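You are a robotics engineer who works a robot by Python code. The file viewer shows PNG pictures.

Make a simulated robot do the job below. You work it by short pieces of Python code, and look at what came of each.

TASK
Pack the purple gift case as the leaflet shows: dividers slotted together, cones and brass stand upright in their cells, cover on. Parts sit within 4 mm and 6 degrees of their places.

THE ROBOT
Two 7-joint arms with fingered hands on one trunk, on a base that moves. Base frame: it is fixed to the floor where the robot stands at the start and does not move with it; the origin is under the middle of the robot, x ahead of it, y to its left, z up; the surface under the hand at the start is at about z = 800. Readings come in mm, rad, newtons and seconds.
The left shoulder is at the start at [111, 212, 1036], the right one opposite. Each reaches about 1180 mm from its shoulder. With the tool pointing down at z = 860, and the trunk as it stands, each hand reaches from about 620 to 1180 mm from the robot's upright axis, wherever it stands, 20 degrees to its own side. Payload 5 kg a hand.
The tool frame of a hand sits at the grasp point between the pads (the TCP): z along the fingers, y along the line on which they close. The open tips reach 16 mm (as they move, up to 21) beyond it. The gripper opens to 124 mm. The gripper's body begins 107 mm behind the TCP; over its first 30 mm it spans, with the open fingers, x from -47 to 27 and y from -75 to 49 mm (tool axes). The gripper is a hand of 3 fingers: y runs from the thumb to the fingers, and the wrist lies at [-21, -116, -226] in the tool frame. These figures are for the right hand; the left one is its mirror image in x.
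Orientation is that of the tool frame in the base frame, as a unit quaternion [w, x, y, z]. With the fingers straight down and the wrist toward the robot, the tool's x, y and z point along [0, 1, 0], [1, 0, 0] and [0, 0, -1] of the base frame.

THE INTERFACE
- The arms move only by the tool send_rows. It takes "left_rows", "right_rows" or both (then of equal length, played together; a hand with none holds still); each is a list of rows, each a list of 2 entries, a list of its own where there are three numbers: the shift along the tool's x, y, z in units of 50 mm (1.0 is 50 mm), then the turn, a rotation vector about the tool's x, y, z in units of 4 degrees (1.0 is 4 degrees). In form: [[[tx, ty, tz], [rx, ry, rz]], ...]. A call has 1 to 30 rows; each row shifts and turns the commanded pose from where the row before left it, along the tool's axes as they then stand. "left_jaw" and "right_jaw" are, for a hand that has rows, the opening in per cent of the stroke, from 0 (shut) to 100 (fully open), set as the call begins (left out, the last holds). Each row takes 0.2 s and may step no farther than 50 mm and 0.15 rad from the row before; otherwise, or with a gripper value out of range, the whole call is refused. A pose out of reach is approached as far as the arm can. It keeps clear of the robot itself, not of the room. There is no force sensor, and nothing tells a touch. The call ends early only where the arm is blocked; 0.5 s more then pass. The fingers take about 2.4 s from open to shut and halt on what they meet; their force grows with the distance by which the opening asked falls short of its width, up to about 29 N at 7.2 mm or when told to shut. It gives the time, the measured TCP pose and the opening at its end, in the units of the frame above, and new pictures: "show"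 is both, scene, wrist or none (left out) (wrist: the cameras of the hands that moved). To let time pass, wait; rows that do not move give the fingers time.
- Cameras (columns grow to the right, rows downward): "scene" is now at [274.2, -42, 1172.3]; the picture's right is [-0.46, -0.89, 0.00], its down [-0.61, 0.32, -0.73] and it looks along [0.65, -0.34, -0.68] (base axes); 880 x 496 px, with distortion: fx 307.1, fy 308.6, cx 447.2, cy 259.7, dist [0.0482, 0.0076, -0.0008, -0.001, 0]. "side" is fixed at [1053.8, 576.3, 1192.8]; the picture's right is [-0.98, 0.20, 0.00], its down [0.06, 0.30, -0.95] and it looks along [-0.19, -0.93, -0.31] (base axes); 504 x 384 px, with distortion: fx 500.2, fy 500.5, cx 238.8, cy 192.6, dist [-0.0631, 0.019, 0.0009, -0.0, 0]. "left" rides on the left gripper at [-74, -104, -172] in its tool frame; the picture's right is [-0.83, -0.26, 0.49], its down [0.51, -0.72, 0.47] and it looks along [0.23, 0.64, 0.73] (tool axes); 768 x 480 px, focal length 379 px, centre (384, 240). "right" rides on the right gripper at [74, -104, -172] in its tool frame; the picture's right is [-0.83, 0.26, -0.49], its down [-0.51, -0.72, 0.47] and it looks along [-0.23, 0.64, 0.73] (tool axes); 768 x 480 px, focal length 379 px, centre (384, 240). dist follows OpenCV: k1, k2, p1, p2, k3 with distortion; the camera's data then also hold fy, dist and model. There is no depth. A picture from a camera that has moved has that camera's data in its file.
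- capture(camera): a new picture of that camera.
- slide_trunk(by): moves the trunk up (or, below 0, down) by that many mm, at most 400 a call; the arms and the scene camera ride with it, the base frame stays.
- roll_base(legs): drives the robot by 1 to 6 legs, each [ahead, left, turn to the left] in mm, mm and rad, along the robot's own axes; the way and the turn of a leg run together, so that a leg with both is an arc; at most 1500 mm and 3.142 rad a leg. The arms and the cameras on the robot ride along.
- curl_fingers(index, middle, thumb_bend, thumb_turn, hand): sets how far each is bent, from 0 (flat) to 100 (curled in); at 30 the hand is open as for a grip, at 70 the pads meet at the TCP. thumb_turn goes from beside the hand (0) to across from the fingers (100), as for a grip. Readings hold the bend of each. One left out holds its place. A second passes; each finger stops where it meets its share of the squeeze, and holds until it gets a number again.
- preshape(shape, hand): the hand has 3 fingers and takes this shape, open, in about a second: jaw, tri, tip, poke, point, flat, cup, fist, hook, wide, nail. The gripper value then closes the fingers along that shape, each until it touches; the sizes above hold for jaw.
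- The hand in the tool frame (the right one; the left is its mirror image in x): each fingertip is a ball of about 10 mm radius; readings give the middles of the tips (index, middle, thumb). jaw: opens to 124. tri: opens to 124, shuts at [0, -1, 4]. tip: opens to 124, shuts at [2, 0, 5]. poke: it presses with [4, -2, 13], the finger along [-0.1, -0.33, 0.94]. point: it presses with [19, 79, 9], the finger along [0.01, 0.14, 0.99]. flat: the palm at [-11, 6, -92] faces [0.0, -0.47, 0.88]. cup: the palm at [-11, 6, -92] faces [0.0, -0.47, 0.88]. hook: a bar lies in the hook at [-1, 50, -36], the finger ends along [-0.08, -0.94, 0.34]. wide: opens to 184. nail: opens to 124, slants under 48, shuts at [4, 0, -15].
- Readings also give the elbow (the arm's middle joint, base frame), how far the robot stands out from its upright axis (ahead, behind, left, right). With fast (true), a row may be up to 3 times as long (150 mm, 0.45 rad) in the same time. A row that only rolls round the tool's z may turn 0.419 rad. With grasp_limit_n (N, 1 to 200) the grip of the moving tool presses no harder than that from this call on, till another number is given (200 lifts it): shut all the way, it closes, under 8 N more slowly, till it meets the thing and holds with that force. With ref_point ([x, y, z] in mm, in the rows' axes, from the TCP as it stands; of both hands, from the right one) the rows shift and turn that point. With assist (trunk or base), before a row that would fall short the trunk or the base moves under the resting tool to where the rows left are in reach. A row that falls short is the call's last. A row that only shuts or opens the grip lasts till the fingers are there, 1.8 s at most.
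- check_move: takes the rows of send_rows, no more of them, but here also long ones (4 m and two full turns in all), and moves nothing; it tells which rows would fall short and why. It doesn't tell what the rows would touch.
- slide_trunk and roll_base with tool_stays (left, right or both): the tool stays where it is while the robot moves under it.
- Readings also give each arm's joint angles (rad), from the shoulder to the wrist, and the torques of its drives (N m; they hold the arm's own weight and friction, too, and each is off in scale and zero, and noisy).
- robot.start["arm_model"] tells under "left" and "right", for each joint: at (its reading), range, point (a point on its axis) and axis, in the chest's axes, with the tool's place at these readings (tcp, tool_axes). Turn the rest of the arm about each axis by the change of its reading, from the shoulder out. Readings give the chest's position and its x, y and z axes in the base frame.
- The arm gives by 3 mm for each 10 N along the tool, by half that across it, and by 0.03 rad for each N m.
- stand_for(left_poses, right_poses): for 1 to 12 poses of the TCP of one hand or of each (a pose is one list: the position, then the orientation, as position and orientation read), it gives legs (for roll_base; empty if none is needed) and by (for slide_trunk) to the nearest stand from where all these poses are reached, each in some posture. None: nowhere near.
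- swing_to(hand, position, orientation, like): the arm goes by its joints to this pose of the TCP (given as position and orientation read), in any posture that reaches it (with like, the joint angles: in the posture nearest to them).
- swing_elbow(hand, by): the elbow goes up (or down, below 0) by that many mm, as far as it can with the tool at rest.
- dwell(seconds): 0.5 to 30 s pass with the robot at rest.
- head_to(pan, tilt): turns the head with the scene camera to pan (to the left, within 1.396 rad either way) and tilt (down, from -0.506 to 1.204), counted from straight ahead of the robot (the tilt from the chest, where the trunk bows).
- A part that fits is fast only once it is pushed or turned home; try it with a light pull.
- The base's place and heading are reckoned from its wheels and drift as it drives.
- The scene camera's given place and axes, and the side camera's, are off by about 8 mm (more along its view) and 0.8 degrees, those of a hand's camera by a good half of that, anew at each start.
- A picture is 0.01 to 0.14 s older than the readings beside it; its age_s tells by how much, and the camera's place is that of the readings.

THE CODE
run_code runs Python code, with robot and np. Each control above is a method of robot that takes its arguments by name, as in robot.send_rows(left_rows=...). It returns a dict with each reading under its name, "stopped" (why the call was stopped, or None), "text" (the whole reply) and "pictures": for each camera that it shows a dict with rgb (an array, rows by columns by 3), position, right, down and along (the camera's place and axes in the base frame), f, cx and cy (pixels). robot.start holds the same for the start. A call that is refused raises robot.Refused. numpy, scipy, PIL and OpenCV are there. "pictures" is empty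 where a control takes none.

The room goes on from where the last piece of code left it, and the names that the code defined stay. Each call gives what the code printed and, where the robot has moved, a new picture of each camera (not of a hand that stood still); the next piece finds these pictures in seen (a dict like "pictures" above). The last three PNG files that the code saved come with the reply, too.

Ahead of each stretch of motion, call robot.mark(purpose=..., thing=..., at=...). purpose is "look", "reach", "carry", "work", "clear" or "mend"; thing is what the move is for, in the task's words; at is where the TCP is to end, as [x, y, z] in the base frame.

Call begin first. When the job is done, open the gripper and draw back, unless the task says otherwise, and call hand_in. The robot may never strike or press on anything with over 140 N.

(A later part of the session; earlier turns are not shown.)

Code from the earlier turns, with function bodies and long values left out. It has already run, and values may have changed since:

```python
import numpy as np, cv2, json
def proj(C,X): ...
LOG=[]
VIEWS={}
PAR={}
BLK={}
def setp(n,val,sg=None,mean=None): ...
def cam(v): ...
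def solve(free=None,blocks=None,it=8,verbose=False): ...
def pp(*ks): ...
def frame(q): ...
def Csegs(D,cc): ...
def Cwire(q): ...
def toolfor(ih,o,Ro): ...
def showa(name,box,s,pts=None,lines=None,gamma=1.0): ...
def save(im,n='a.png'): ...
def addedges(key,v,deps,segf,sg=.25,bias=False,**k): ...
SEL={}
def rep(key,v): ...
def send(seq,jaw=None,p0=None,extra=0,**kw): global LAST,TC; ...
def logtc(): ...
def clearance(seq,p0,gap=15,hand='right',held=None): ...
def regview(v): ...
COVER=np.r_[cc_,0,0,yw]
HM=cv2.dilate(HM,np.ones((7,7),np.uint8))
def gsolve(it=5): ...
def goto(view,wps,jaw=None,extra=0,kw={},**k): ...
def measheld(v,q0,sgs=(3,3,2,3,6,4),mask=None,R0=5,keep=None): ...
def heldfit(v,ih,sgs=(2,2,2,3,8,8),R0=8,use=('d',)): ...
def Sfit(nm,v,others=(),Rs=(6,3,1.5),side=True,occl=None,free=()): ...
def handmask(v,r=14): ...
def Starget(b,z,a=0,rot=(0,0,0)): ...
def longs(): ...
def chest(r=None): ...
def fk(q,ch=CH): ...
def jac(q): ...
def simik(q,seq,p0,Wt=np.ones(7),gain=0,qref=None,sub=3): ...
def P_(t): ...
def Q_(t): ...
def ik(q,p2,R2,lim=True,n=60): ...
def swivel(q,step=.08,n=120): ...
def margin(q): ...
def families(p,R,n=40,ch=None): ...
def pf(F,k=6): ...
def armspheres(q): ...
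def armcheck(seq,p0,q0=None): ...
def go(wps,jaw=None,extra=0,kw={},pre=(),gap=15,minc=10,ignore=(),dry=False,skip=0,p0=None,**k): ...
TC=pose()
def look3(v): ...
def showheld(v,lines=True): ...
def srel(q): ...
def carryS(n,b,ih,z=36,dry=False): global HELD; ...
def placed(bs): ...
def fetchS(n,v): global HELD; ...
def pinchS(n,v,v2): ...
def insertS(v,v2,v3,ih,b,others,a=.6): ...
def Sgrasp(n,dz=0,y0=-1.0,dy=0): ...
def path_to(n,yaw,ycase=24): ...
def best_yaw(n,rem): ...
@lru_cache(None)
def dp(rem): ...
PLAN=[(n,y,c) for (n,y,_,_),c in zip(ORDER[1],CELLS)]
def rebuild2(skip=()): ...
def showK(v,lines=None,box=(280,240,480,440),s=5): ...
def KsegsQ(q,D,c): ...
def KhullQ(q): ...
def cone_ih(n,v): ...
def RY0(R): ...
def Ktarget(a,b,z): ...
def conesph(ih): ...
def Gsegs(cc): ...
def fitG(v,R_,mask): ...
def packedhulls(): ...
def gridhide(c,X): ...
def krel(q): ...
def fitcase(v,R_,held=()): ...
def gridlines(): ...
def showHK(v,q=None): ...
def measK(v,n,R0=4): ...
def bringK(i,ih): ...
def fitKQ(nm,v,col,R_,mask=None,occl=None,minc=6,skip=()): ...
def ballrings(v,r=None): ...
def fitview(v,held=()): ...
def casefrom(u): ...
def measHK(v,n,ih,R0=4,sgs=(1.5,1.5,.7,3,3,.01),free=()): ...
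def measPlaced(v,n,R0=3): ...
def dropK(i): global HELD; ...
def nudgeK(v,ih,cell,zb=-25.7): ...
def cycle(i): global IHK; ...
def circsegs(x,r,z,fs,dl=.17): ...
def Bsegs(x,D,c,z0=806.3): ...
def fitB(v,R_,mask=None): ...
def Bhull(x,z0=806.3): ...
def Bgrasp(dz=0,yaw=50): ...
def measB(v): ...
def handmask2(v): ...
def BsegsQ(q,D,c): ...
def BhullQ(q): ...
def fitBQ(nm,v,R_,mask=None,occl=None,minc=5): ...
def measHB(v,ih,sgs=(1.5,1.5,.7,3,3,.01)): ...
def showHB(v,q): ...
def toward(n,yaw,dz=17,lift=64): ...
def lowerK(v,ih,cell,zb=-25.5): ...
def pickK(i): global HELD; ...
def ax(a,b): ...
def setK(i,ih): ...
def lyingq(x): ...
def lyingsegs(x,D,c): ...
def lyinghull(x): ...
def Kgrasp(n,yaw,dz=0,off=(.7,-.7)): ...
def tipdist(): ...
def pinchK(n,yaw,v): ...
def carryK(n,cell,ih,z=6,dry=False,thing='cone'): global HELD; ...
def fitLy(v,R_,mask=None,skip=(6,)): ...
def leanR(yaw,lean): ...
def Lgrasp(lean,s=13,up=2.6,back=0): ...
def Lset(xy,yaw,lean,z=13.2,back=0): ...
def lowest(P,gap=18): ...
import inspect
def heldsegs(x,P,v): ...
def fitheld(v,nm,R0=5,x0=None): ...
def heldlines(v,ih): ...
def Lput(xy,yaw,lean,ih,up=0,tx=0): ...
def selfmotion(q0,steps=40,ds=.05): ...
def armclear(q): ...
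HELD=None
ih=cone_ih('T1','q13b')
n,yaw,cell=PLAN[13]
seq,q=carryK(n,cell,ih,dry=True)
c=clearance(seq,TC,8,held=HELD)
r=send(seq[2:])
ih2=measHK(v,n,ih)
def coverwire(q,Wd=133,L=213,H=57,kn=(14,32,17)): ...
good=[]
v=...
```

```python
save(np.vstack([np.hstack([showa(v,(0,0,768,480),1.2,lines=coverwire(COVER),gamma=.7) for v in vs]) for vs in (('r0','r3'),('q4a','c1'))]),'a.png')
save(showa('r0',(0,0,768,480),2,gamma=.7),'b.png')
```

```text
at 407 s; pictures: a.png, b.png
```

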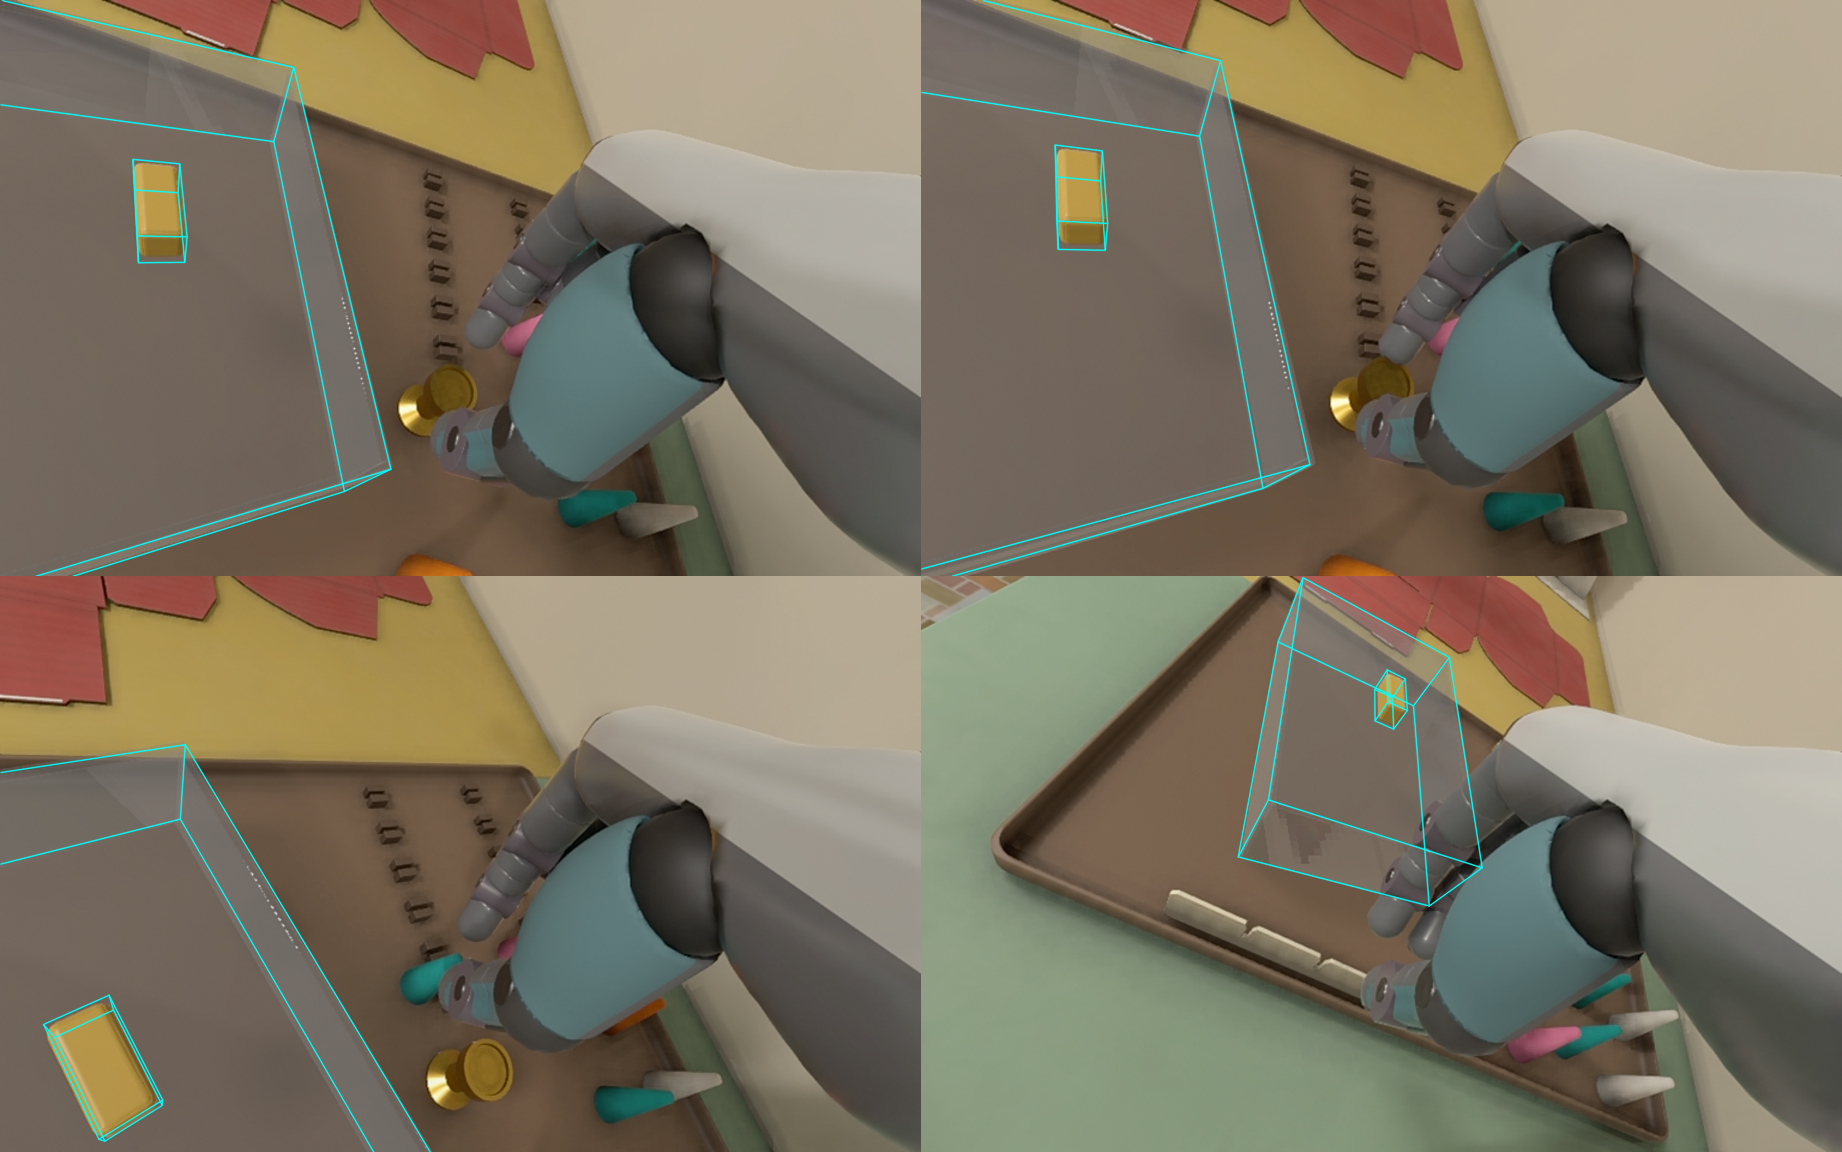

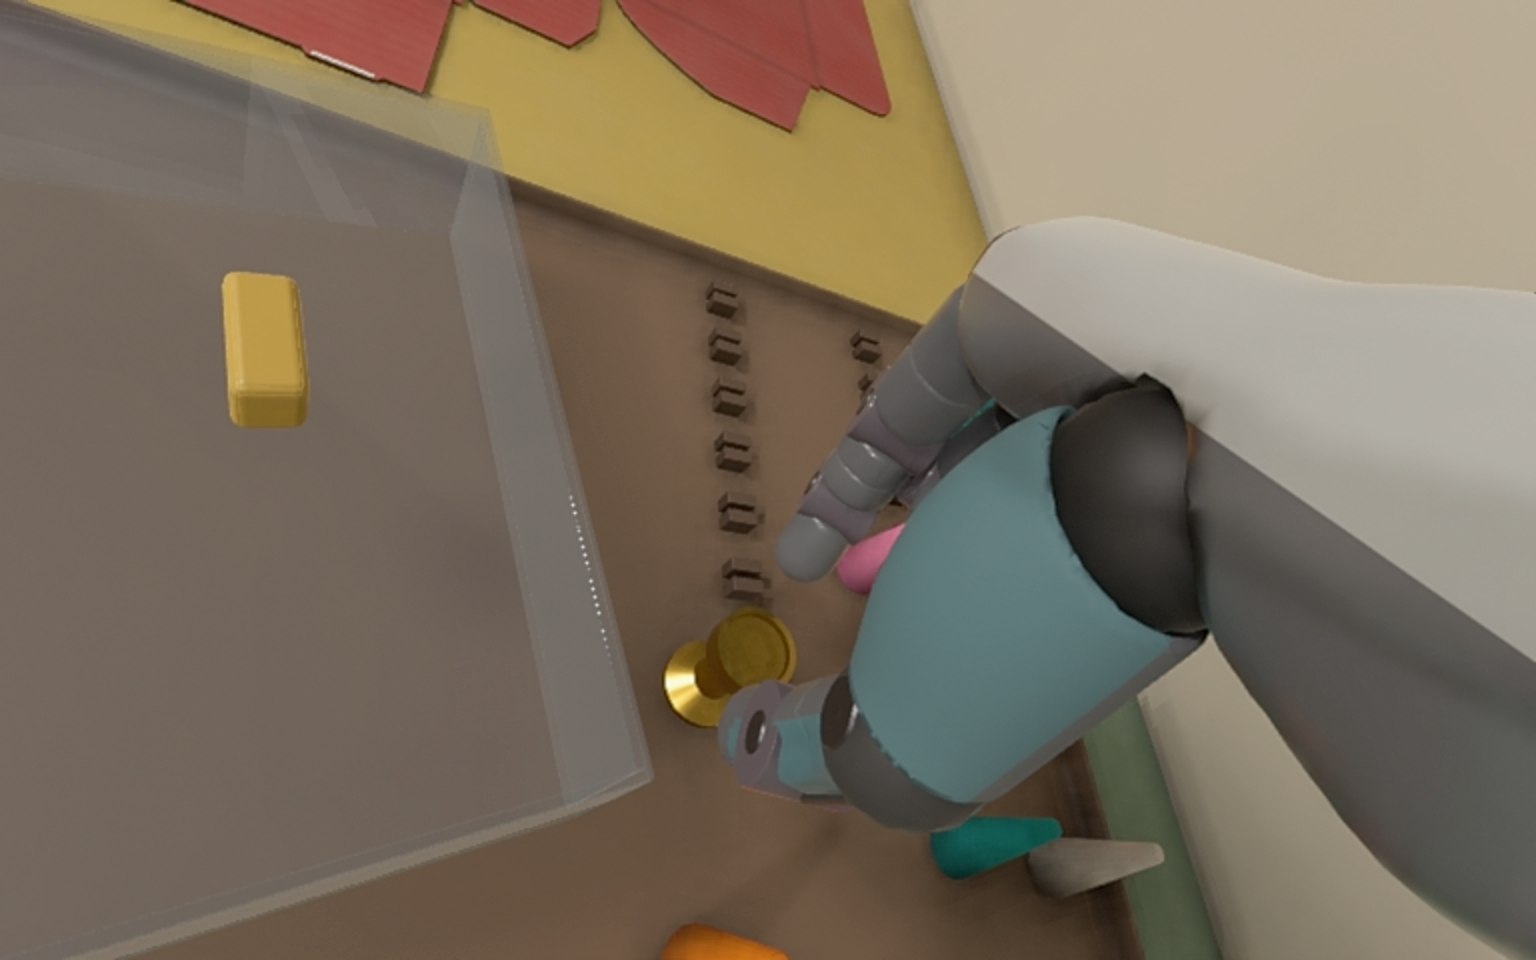

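```python
def stretch(im,lo=1,hi=99):
    a,b=np.percentile(im,lo),np.percentile(im,hi); return np.clip((im.astype(float)-a)/(b-a)*255,0,255).astype(np.uint8)
a=stretch(showa('r0',(250,340,350,430),9)); b=stretch(showa('r0',(190,40,290,130),9)); c=stretch(showa('q4a',(110,125,210,215),9)); d=stretch(showa('r3',(0,400,100,480),9))
d=np.pad(d,((0,90),(0,0),(0,0)))
save(np.vstack([np.hstack([a,b]),np.hstack([c,d])]),'a.png')
```

```text
at 407 s; pictures: a.png
```

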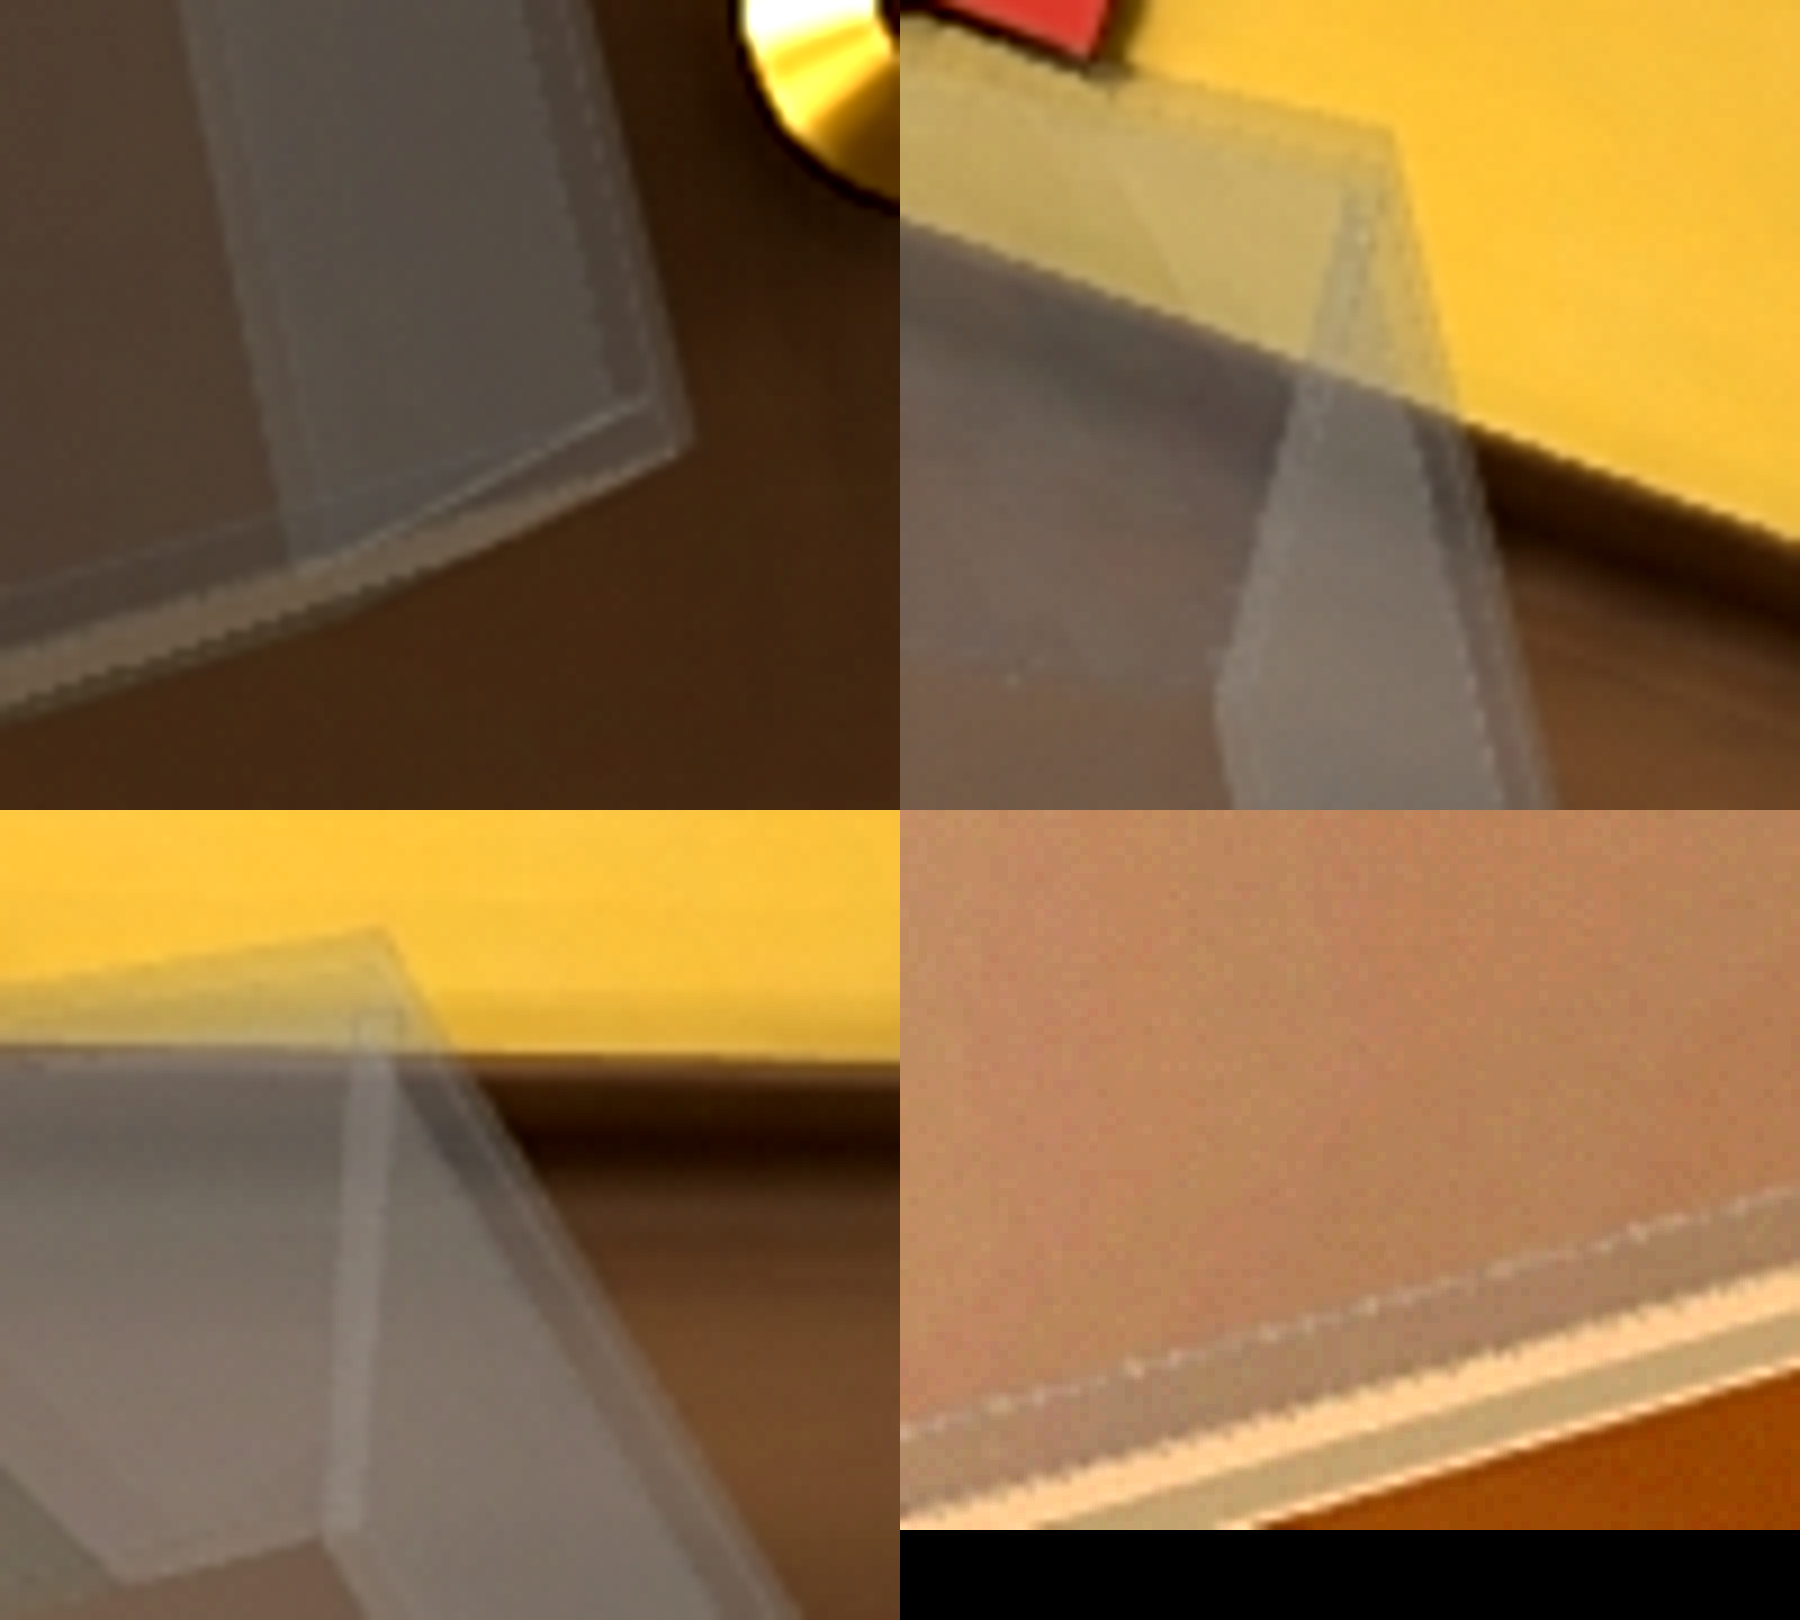

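```python
def Vedges(D):
    """edges of the cover in its own frame: (A,B,n1,n2,name)"""
    w,l,H=D[0]/2,D[1]/2,D[2]; E=[]; ex,ey,ez=np.eye(3); m=3
    for s in (1,-1):
        E.append(((s*w,-l+m,0),(s*w,l-m,0),s*ex,ez,f'top a{s:+d}')); E.append(((-w+m,s*l,0),(w-m,s*l,0),s*ey,ez,f'top b{s:+d}'))
        E.append(((s*w,-l+m,-H),(s*w,l-m,-H),s*ex,-ez,f'bot a{s:+d}')); E.append(((-w+m,s*l,-H),(w-m,s*l,-H),s*ey,-ez,f'bot b{s:+d}'))
        for t in (1,-1): E.append(((s*w,t*l,-m),(s*w,t*l,-H+m),s*ex,t*ey,f'up {s:+d}{t:+d}'))
    w-=D[3]; l-=D[3]
    for s in (1,-1):
        E.append(((s*w,-l+8,-H),(s*w,l-8,-H),ez,ez,f'in a{s:+d}')); E.append(((-w+8,s*l,-H),(w-8,s*l,-H),ez,ez,f'in b{s:+d}'))
    return E
VN=[e[4] for e in Vedges([133,213,57,2.5])]
def Vsegs(q,D):
    o,R=frame(q); E=Vedges(D); S=np.array([(e[0],e[1],e[2]+e[3]) for e in E],float)
    for i in range(12,16): m=(S[i,0]+S[i,1])/2; m[2]=0; S[i,2]=-m/np.linalg.norm(m)*.7+[0,0,-.7]
    return np.stack([o+S[:,0]@R.T,o+S[:,1]@R.T,S[:,2]@R.T],1)
BLUE=(-.25,0,1.)
def Vpol(q,D,c,inner=True):
    o,R=frame(q); cl=R.T@(c-o); out=[]
    for i,(A,B,n1,n2,nm) in enumerate(Vedges(D)):
        d=cl-(np.array(A)+B)/2; d/=np.linalg.norm(d)
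        if i<12: out.append(BLUE if (d@n1)*(d@n2)<0 and min(abs(d@n1),abs(d@n2))>.03 else None)
        else:
            m=(np.array(A)+B)/2; m[2]=0; m/=np.linalg.norm(m); out.append(BLUE if inner and d@m<-.2 else None)
    return out
def fitV(nm,v,R_=3,mask=None,inner=True,skip=(),minc=2.5,occl=None):
    pol=Vpol(PAR[nm],PAR['Vdim'],cam(v)['c'],inner); pol=[None if VN[i] in skip else p for i,p in enumerate(pol)]
    addedges(nm,v,[nm,'Vdim'],lambda P:Vsegs(P[nm],P['Vdim']),R_=R_,pol=pol,mask=mask,minc=minc,step=3,occl=occl); SEL[(nm,v)]=VN
setp('cov',COVER,(3,3,2,.1,.1,2)); setp('Vdim',(133,213,56,2.5),(2,2,3,1))
vs=['r0','r1','r2','r3','q4a','q4b']
for R_ in (5,3,2):
    for v in vs: fitV('cov',v,R_)
    solve(free=['cov','Vdim']+['v:'+v for v in vs],blocks=lambda k:k[1] in vs)
pp('cov','Vdim',*['v:'+v for v in vs])
for v in vs: rep('cov',v)
```

```text
cov [816.06 -67.52 862.97   0.09   0.04  -2.27] ± [0.96 0.17 0.29 0.06 0.05 0.02]
Vdim [132.82 211.53  54.93   3.31] ± [1.9  0.28 0.15 0.08]
v:r0 [ 0.4  -2.49  0.16  0.09  0.17  0.06] ± [0.05 0.04 0.08 0.04 0.04 0.02]
v:r1 [-0.66 -0.21  0.1   0.07  0.06 -0.08] ± [0.04 0.03 0.07 0.04 0.04 0.01]
v:r2 [-1.84  0.4   3.58  0.86  0.14  0.1 ] ± [0.05 0.03 0.09 0.04 0.05 0.01]
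v:r3 [-1.59  0.42  1.83 -0.37 -0.41 -0.08] ± [0.1  0.05 0.15 0.06 0.06 0.04]
v:q4a [-0.98 -0.41  0.33 -0.11  0.18  0.02] ± [0.05 0.04 0.09 0.04 0.04 0.01]
v:q4b [-1.   -0.91 -0.29 -0.06  0.14 -0.05] ± [0.04 0.03 0.07 0.04 0.04 0.01]
cov r0 top a+1:-0.04(111) top b+1:-0.09(75) up +1-1:0.61(12) bot b-1:-0.63(84) in a+1:0.26(88) in b+1:-0.02(17)
cov r1 top a+1:-0.22(115) top b+1:0.23(41) up +1-1:-0.10(14) bot b-1:0.04(94) in a+1:0.02(92) in b+1:0.03(13)
cov r2 top a+1:0.62(113) top b+1:-0.49(46) up +1-1:0.14(14) bot b-1:-0.04(96) in a+1:0.13(90)
cov r3 top a+1:0.26(112) top b+1:0.13(62) up +1-1:-0.00(13) bot b-1:0.44(90) in a+1:-0.65(89) in b+1:-0.02(15)
cov q4a top a+1:-0.13(131) top b+1:-0.01(67) in a+1:0.04(101) in b+1:0.03(25)
cov q4b top a+1:-0.12(142) top b+1:-0.14(72) in a+1:0.02(107) in b+1:-0.20(26)
at 407 s; pictures: none, as the robot has not moved
```

```python
import copy
vs0=['r0','r1','r2','r3','q4a','q4b','c1','c2','c3','i1','i2']
vs=[]
for v in vs0:
    VIEWS['V'+v]=dict(VIEWS[v]); PAR.pop('v:V'+v,None); regview('V'+v); vs.append('V'+v); BLK.pop(('cov',v),None)
setp('cov',COVER,(3,3,2,.1,.1,2)); setp('Vdim',(133,213,56,2.5),(2,2,3,1))
for R_ in (5,3,2,1.5):
    for v in vs: fitV('cov',v,R_,mask=cv2.dilate(HM,np.ones((25,25),np.uint8)))
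    solve(free=['cov','Vdim']+['v:'+v for v in vs],blocks=lambda k:k[1] in vs)
pp('cov','Vdim',*['v:'+v for v in vs])
for v in vs: rep('cov',v)
def Vwire(q,D=None,knob=True):
    D=PAR['Vdim'] if D is None else D; w=coverwire(q,D[0],D[1],D[2]); return w if knob else w[:6]
save(np.vstack([np.hstack([showa(v,(0,0,768,480),1.2,lines=Vwire(PAR['cov']),gamma=.7) for v in vv]) for vv in (('Vr0','Vc2'),('Vi1','Vi2'))]),'a.png')
```

```text
cov [817.3  -65.63 860.37   0.03   0.07  -2.32] ± [0.23 0.34 0.38 0.06 0.05 0.05]
Vdim [133.67 214.24  56.23   2.95] ± [0.23 0.41 0.12 0.07]
v:Vr0 [ 0.55 -2.44  1.03 -0.24 -0.04 -0.17] ± [0.22 0.2  0.31 0.09 0.07 0.06]
v:Vr1 [ 0.27  0.13 -0.79  0.07  0.02 -0.07] ± [0.22 0.19 0.29 0.08 0.07 0.06]
v:Vr2 [-0.18  0.95  0.72  0.23 -0.05 -0.05] ± [0.22 0.19 0.29 0.08 0.07 0.06]
v:Vr3 [-0.31  0.73 -0.81  0.02 -0.02 -0.01] ± [0.22 0.19 0.3  0.08 0.07 0.06]
v:Vq4a [-0.39  0.34  0.68  0.17 -0.12  0.07] ± [0.23 0.35 0.35 0.11 0.07 0.06]
v:Vq4b [-0.38  0.   -0.12  0.   -0.09 -0.06] ± [0.23 0.34 0.32 0.11 0.07 0.06]
v:Vc1 [ 0.71  0.12 -0.74  0.04 -0.02  0.03] ± [0.26 0.27 0.35 0.07 0.09 0.06]
v:Vc2 [ 1.06  0.16  0.02 -0.03  0.3   0.04] ± [0.25 0.29 0.36 0.06 0.09 0.05]
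v:Vc3 [ 0.23  0.12  0.24 -0.14  0.26 -0.02] ± [0.25 0.29 0.36 0.06 0.09 0.06]
v:Vi1 [ 0.49 -0.25 -0.01 -0.12 -0.18  0.1 ] ± [0.32 0.27 0.34 0.09 0.11 0.06]
v:Vi2 [-0.19 -0.03 -0.03 -0.14 -0.13  0.07] ± [0.31 0.27 0.34 0.09 0.1  0.06]
cov Vr0 top a+1:0.18(111) top b+1:-0.10(74) up +1-1:1.02(12) bot b-1:-0.25(84) in a+1:0.14(89) in b+1:0.01(16)
cov Vr1 top a+1:0.08(115) top b+1:0.30(37) up +1-1:-0.04(14) bot b-1:0.00(93) in a+1:-0.00(92) in b+1:0.05(12)
cov Vr2 top a+1:0.07(115) top b+1:0.07(37) up +1-1:-0.02(14) bot b-1:0.03(96) in a+1:-0.01(92) in b+1:0.02(9)
cov Vr3 top a+1:0.13(112) top b+1:-0.22(56) up +1-1:-0.05(13) bot b-1:0.09(90) in a+1:0.02(90) in b+1:-0.21(15)
cov Vq4a top a+1:-0.01(132) top b+1:-0.10(66) in a+1:-0.03(101) in b+1:0.09(25)
cov Vq4b top a+1:0.05(142) top b+1:-0.04(68) in a+1:0.03(107) in b+1:-0.02(28)
cov Vc1 top a+1:-0.70(29) top b+1:0.22(42) bot a-1:0.11(59) bot b-1:0.01(31) up -1+1:-0.05(15) in a+1:-0.20(28) in b+1:0.03(26)
cov Vc2 top a+1:-0.78(24) top b+1:0.25(21) bot a-1:0.08(61) bot b-1:-0.00(26) up -1+1:-0.11(6) in a+1:-0.34(24) in b+1:0.11(30)
cov Vc3 top a+1:-0.75(23) top b+1:0.28(21) bot a-1:0.01(60) bot b-1:0.03(27) up -1+1:-0.22(5) in a+1:-0.14(24) in b+1:0.11(30)
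cov Vi1 top b+1:-0.63(32) up +1-1:0.04(9) bot a-1:-0.01(66) bot b-1:-0.03(46) up -1+1:0.01(12) in b+1:-0.24(30)
cov Vi2 top b+1:-0.56(30) up +1-1:0.02(8) bot a-1:-0.01(67) bot b-1:-0.01(46) up -1+1:0.06(12) in b+1:-0.19(30)
at 407 s; pictures: a.png
```

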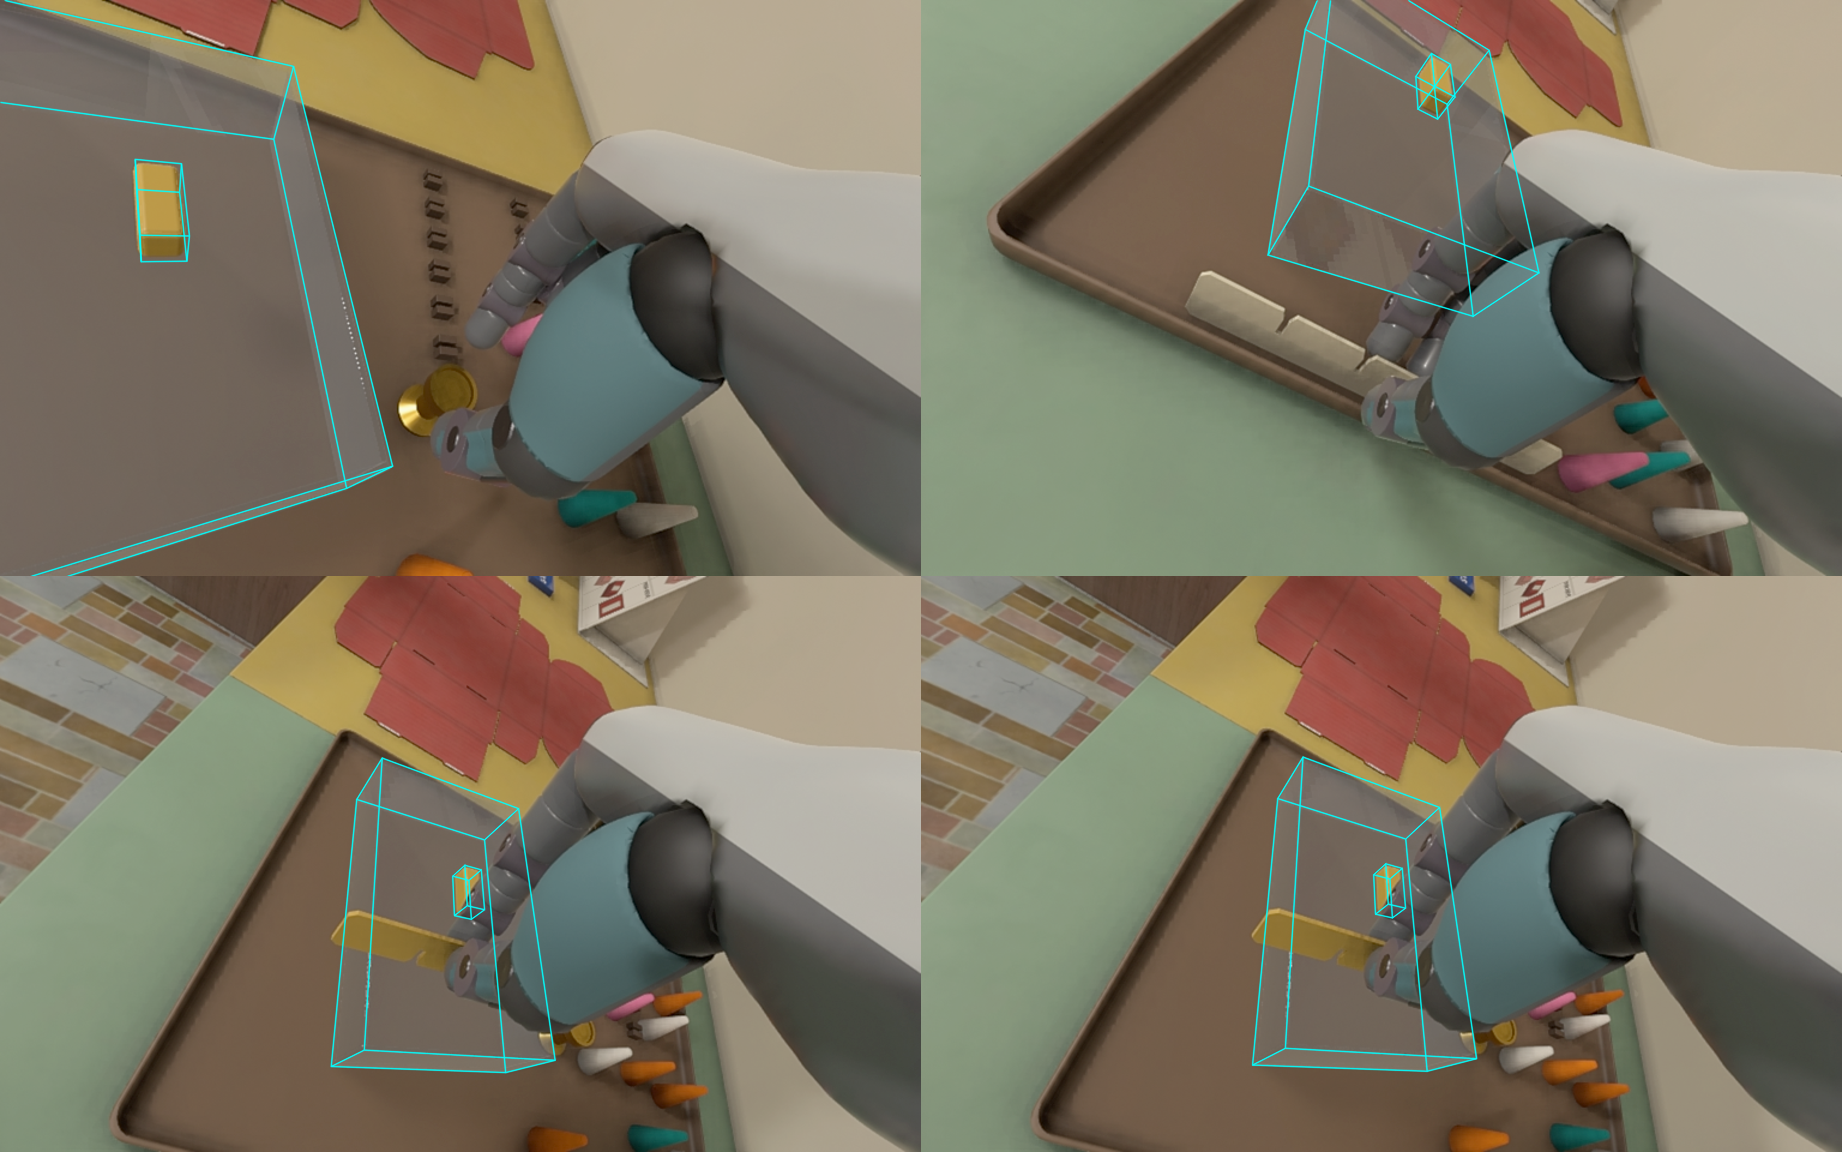

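```python
ex=['q13cd','q13cs','q13fd','q13fs']
for R_ in (3,2,1.5):
    for v in vs: fitV('cov',v,min(R_,2),mask=cv2.dilate(HM,np.ones((25,25),np.uint8)))
    for v in ex: fitV('cov',v,R_,inner=False)
    solve(free=['cov','Vdim']+['v:'+v for v in vs],blocks=lambda k:k[0]=='cov')
pp('cov','Vdim')
for v in ex+vs: rep('cov',v)
a=showa('q13cd',(240,225,400,355),6,lines=Vwire(PAR['cov']),gamma=.7); b=showa('q13cs',(245,160,405,290),6,lines=Vwire(PAR['cov']),gamma=.7)
a2=showa('q13cd',(240,225,400,355),6,gamma=.7); b2=showa('q13cs',(245,160,405,290),6,gamma=.7)
save(np.vstack([np.hstack([a,b]),np.hstack([a2,b2])]),'a.png')
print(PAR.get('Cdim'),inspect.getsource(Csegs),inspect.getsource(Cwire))
```

```text
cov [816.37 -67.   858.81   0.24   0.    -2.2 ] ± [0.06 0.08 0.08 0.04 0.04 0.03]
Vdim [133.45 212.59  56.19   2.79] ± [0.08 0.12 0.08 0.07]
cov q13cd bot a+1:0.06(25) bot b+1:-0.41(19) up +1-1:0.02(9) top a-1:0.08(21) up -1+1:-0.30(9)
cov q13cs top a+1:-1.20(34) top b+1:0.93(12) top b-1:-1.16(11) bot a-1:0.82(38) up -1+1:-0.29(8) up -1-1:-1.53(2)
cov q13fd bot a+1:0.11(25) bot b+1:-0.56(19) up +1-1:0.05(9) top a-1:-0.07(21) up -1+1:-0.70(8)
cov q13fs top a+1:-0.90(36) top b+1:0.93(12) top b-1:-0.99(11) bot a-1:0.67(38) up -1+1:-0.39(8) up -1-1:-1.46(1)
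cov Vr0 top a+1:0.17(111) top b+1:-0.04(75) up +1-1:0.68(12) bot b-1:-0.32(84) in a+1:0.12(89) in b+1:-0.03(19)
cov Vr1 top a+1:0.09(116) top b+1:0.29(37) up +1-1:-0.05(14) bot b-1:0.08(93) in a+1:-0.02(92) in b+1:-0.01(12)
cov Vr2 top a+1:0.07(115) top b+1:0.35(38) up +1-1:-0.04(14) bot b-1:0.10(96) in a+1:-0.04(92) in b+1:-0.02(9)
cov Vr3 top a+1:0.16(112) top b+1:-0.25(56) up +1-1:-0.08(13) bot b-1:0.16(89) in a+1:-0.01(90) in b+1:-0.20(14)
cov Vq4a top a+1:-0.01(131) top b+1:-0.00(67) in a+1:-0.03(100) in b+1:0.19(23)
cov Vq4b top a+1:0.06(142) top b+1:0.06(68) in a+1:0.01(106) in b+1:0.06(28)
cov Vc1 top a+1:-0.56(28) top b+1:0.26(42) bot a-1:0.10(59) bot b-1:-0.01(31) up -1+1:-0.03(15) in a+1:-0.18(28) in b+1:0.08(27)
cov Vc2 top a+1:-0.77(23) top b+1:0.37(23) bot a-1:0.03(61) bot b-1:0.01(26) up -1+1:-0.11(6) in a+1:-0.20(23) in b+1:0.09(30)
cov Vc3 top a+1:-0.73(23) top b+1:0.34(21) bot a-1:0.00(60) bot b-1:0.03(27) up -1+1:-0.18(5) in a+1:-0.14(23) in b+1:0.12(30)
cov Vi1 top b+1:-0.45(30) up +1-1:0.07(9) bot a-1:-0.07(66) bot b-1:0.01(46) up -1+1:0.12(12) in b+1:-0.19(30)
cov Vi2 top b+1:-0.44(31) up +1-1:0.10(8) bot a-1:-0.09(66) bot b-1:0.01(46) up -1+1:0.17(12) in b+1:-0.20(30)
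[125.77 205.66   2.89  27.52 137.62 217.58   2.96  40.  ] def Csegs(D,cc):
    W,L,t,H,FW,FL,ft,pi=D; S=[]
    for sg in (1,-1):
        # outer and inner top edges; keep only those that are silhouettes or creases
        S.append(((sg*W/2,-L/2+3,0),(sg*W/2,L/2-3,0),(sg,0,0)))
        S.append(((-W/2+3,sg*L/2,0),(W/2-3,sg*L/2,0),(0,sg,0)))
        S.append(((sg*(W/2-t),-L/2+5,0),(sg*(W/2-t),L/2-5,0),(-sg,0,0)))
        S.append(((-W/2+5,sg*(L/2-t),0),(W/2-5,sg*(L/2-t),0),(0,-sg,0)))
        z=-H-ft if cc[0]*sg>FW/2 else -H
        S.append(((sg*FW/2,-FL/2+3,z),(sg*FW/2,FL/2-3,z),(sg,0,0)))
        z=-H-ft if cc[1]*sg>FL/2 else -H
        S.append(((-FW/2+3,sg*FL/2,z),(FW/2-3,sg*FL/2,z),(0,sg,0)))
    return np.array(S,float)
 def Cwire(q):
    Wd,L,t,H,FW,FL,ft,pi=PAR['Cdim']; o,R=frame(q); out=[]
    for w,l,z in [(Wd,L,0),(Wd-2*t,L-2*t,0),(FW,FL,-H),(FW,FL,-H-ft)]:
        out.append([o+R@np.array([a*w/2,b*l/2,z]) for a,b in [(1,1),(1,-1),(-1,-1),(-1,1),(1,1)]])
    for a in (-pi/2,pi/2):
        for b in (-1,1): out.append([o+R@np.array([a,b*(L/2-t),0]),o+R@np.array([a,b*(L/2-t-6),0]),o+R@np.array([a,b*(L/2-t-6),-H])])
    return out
at 407 s; pictures: a.png
```

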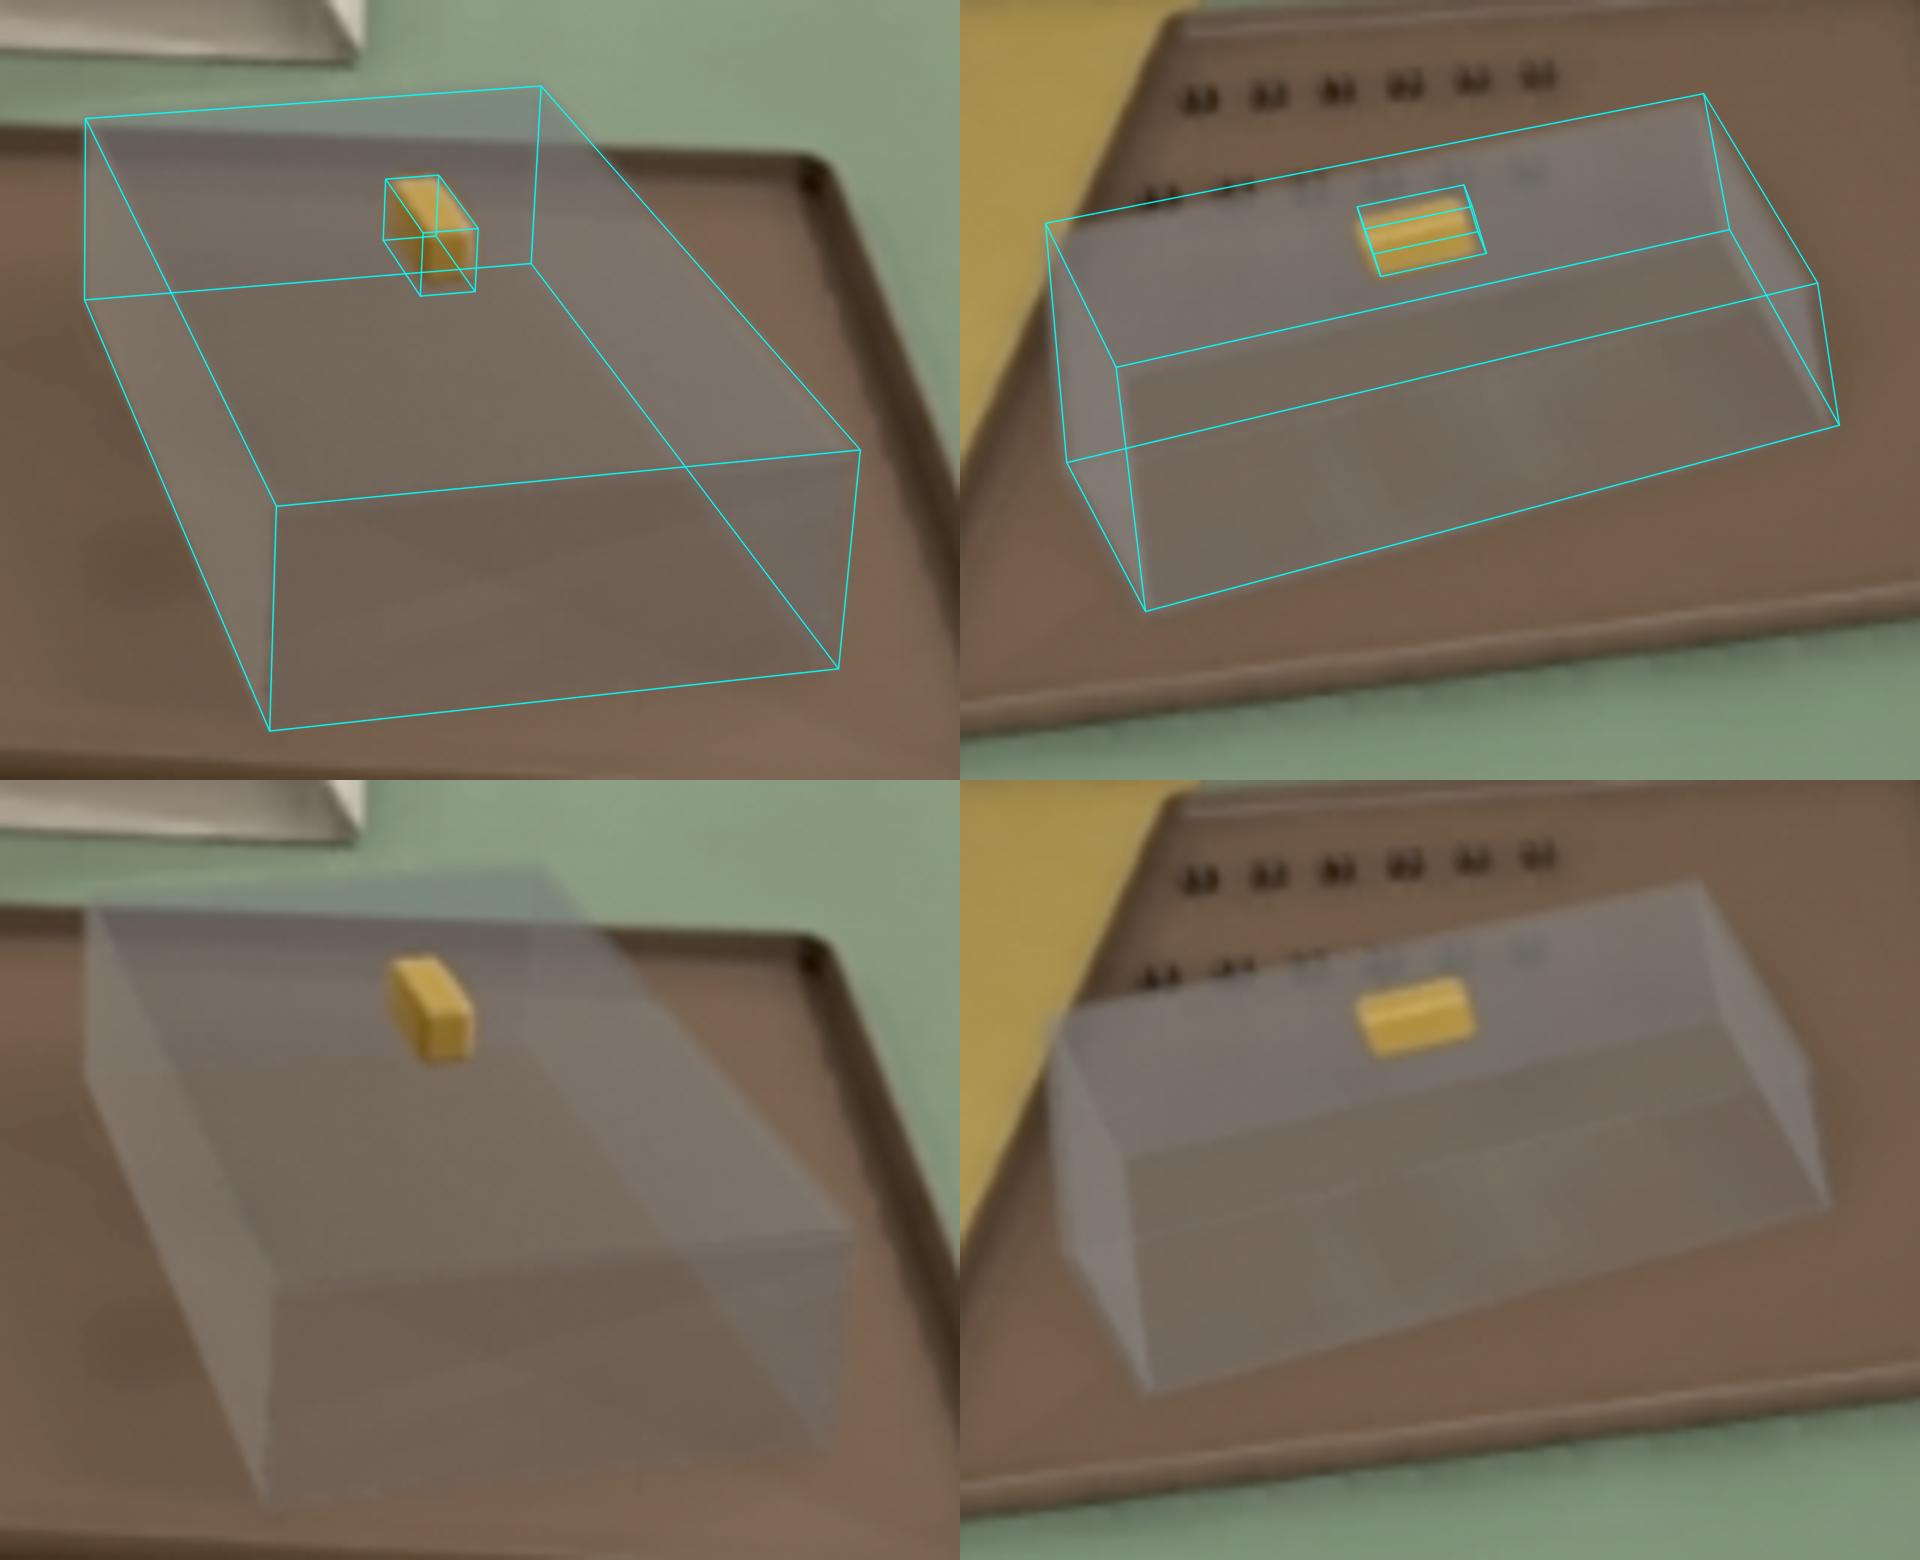

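```python
for v in ex: BLK.pop(('cov',v),None) if v.endswith('s') else None
def Nsegs(q,N,c):
    o,R=frame(q); cl=R.T@(c-o); r=2.0; w,l,h=N[0]/2-r,N[1]/2-r,N[2]-r; ex_,ey,ez=np.eye(3); E=[]
    for s in (1,-1):
        E+=[((s*w,-l,h),(s*w,l,h),s*ex_,ez),((-w,s*l,h),(w,s*l,h),s*ey,ez),((s*w,-l,r),(s*w,l,r),s*ex_,-ez),((-w,s*l,r),(w,s*l,r),s*ey,-ez)]
        E+=[((s*w,t*l,r),(s*w,t*l,h),s*ex_,t*ey) for t in (1,-1)]
    S=[];ok=[]
    for A,B,n1,n2 in E:
        A,B=np.array(A,float),np.array(B,float); d=cl-(A+B)/2; n=np.cross(B-A,d); n/=np.linalg.norm(n); n*=np.sign(n@(n1+n2)); d/=np.linalg.norm(d)
        S.append((A+r*n,B+r*n,n)); ok.append((d@n1)*(d@n2)<0 and n2[2]>=0)
    S=np.array(S); return np.stack([o+S[:,0]@R.T,o+S[:,1]@R.T,S[:,2]@R.T],1),ok
def fitN(nm,v,R_=3,mask=None):
    c=cam(v)['c']; ok=Nsegs(PAR[nm],PAR['Ndim'],c)[1]
    addedges(nm+'N',v,[nm,'Ndim'],lambda P:Nsegs(P[nm],P['Ndim'],c)[0],R_=R_,pol=[(1,.6,-.8) if k else None for k in ok],mask=mask,minc=8,step=2)
setp('Ndim',(13,31,16),(2,2,2))
for R_ in (4,2,1.5):
    for v in vs[:9]+['q13cd','q13fd']: fitN('cov',v,R_)
    solve(free=['cov','Vdim','Ndim']+['v:'+v for v in vs],blocks=lambda k:k[0] in('cov','covN'))
pp('cov','Vdim','Ndim')
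for v in vs[:9]+['q13cd']: rep('covN',v)
```

```text
cov [816.93 -66.14 860.35   0.05  -0.22  -2.4 ] ± [0.08 0.15 0.12 0.04 0.04 0.03]
Vdim [133.74 212.83  56.04   2.88] ± [0.07 0.12 0.07 0.06]
Ndim [12.91 30.38 16.96] ± [0.02 0.06 0.07]
covN Vr0 0:0.01(25) 1:-0.05(12) 5:-0.75(2) 10:0.41(9)
covN Vr1 0:0.03(26) 1:-0.11(13) 5:-0.87(1) 10:0.18(11)
covN Vr2 0:0.04(25) 1:-0.13(13) 5:-0.76(1) 10:0.23(11)
covN Vr3 0:0.10(25) 1:-0.01(12) 5:-0.82(2) 10:0.34(10)
covN Vq4a 0:-0.15(40) 1:0.10(19) 5:0.08(1) 6:-0.11(44) 11:0.26(2)
covN Vq4b 0:-0.16(45) 1:0.14(21) 5:0.06(2) 6:-0.10(49) 11:0.54(2)
covN Vc1 0:0.03(11) 1:0.20(5) 5:-0.68(7) 10:0.34(7)
covN Vc2 0:0.35(11) 1:0.05(5) 5:-0.36(8) 10:0.12(8)
covN Vc3 0:0.35(11) 1:0.06(5) 5:-0.34(8) 10:0.08(8)
covN q13cd 5:0.34(2) 6:0.04(4) 7:-0.29(2) 10:0.66(4)
at 407 s; pictures: none, as the robot has not moved
```

```python
last=None
for r in LOG:
    k=(r.get('right_shape'),round(r['right_finger_gap']/4))
    if k!=last and r['time']<215 and r.get('right_shape')!='tip': print(r['time'],r.get('right_shape'),r['right_finger_gap'],r['right_fingertips'],r.get('right_bend'))
    last=k
```

```text
5.4 jaw 14.2 [[7.3, 18.7, 5.8], [-16.4, 18.4, 4.5], [0.1, -19.2, 4.2]] [65.0, 65.0, 65.0, 100.0]
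6.6 jaw 5.2 [[9.1, 3.7, 2.1], [-16.5, 7.0, 3.0], [0.4, -13.1, 1.9]] [71.0, 71.0, 67.0, 100.0]
20.4 jaw 15.3 [[8.7, 16.3, 5.6], [-15.1, 15.9, 5.5], [-0.3, -17.8, 3.7]] [67.0, 66.0, 65.0, 100.0]
25.5 jaw 8.9 [[7.9, 14.0, 5.4], [-15.7, 13.9, 5.6], [0.1, -15.0, 3.7]] [67.0, 67.0, 68.0, 100.0]
26.3 jaw 10.3 [[7.9, 14.0, 5.4], [-15.7, 13.9, 5.6], [-0.7, -15.9, 3.7]] [67.0, 67.0, 67.0, 100.0]
27.5 jaw 0.0 [[7.7, 8.0, 3.7], [-16.0, 7.0, 3.9], [-0.8, -9.8, 2.7]] [71.0, 71.0, 70.0, 100.0]
72.4 jaw 12.1 [[9.0, 16.3, 3.9], [-15.9, 16.5, 5.2], [-0.1, -17.4, 4.2]] [67.0, 66.0, 66.0, 100.0]
at 407 s; pictures: none, as the robot has not moved
```

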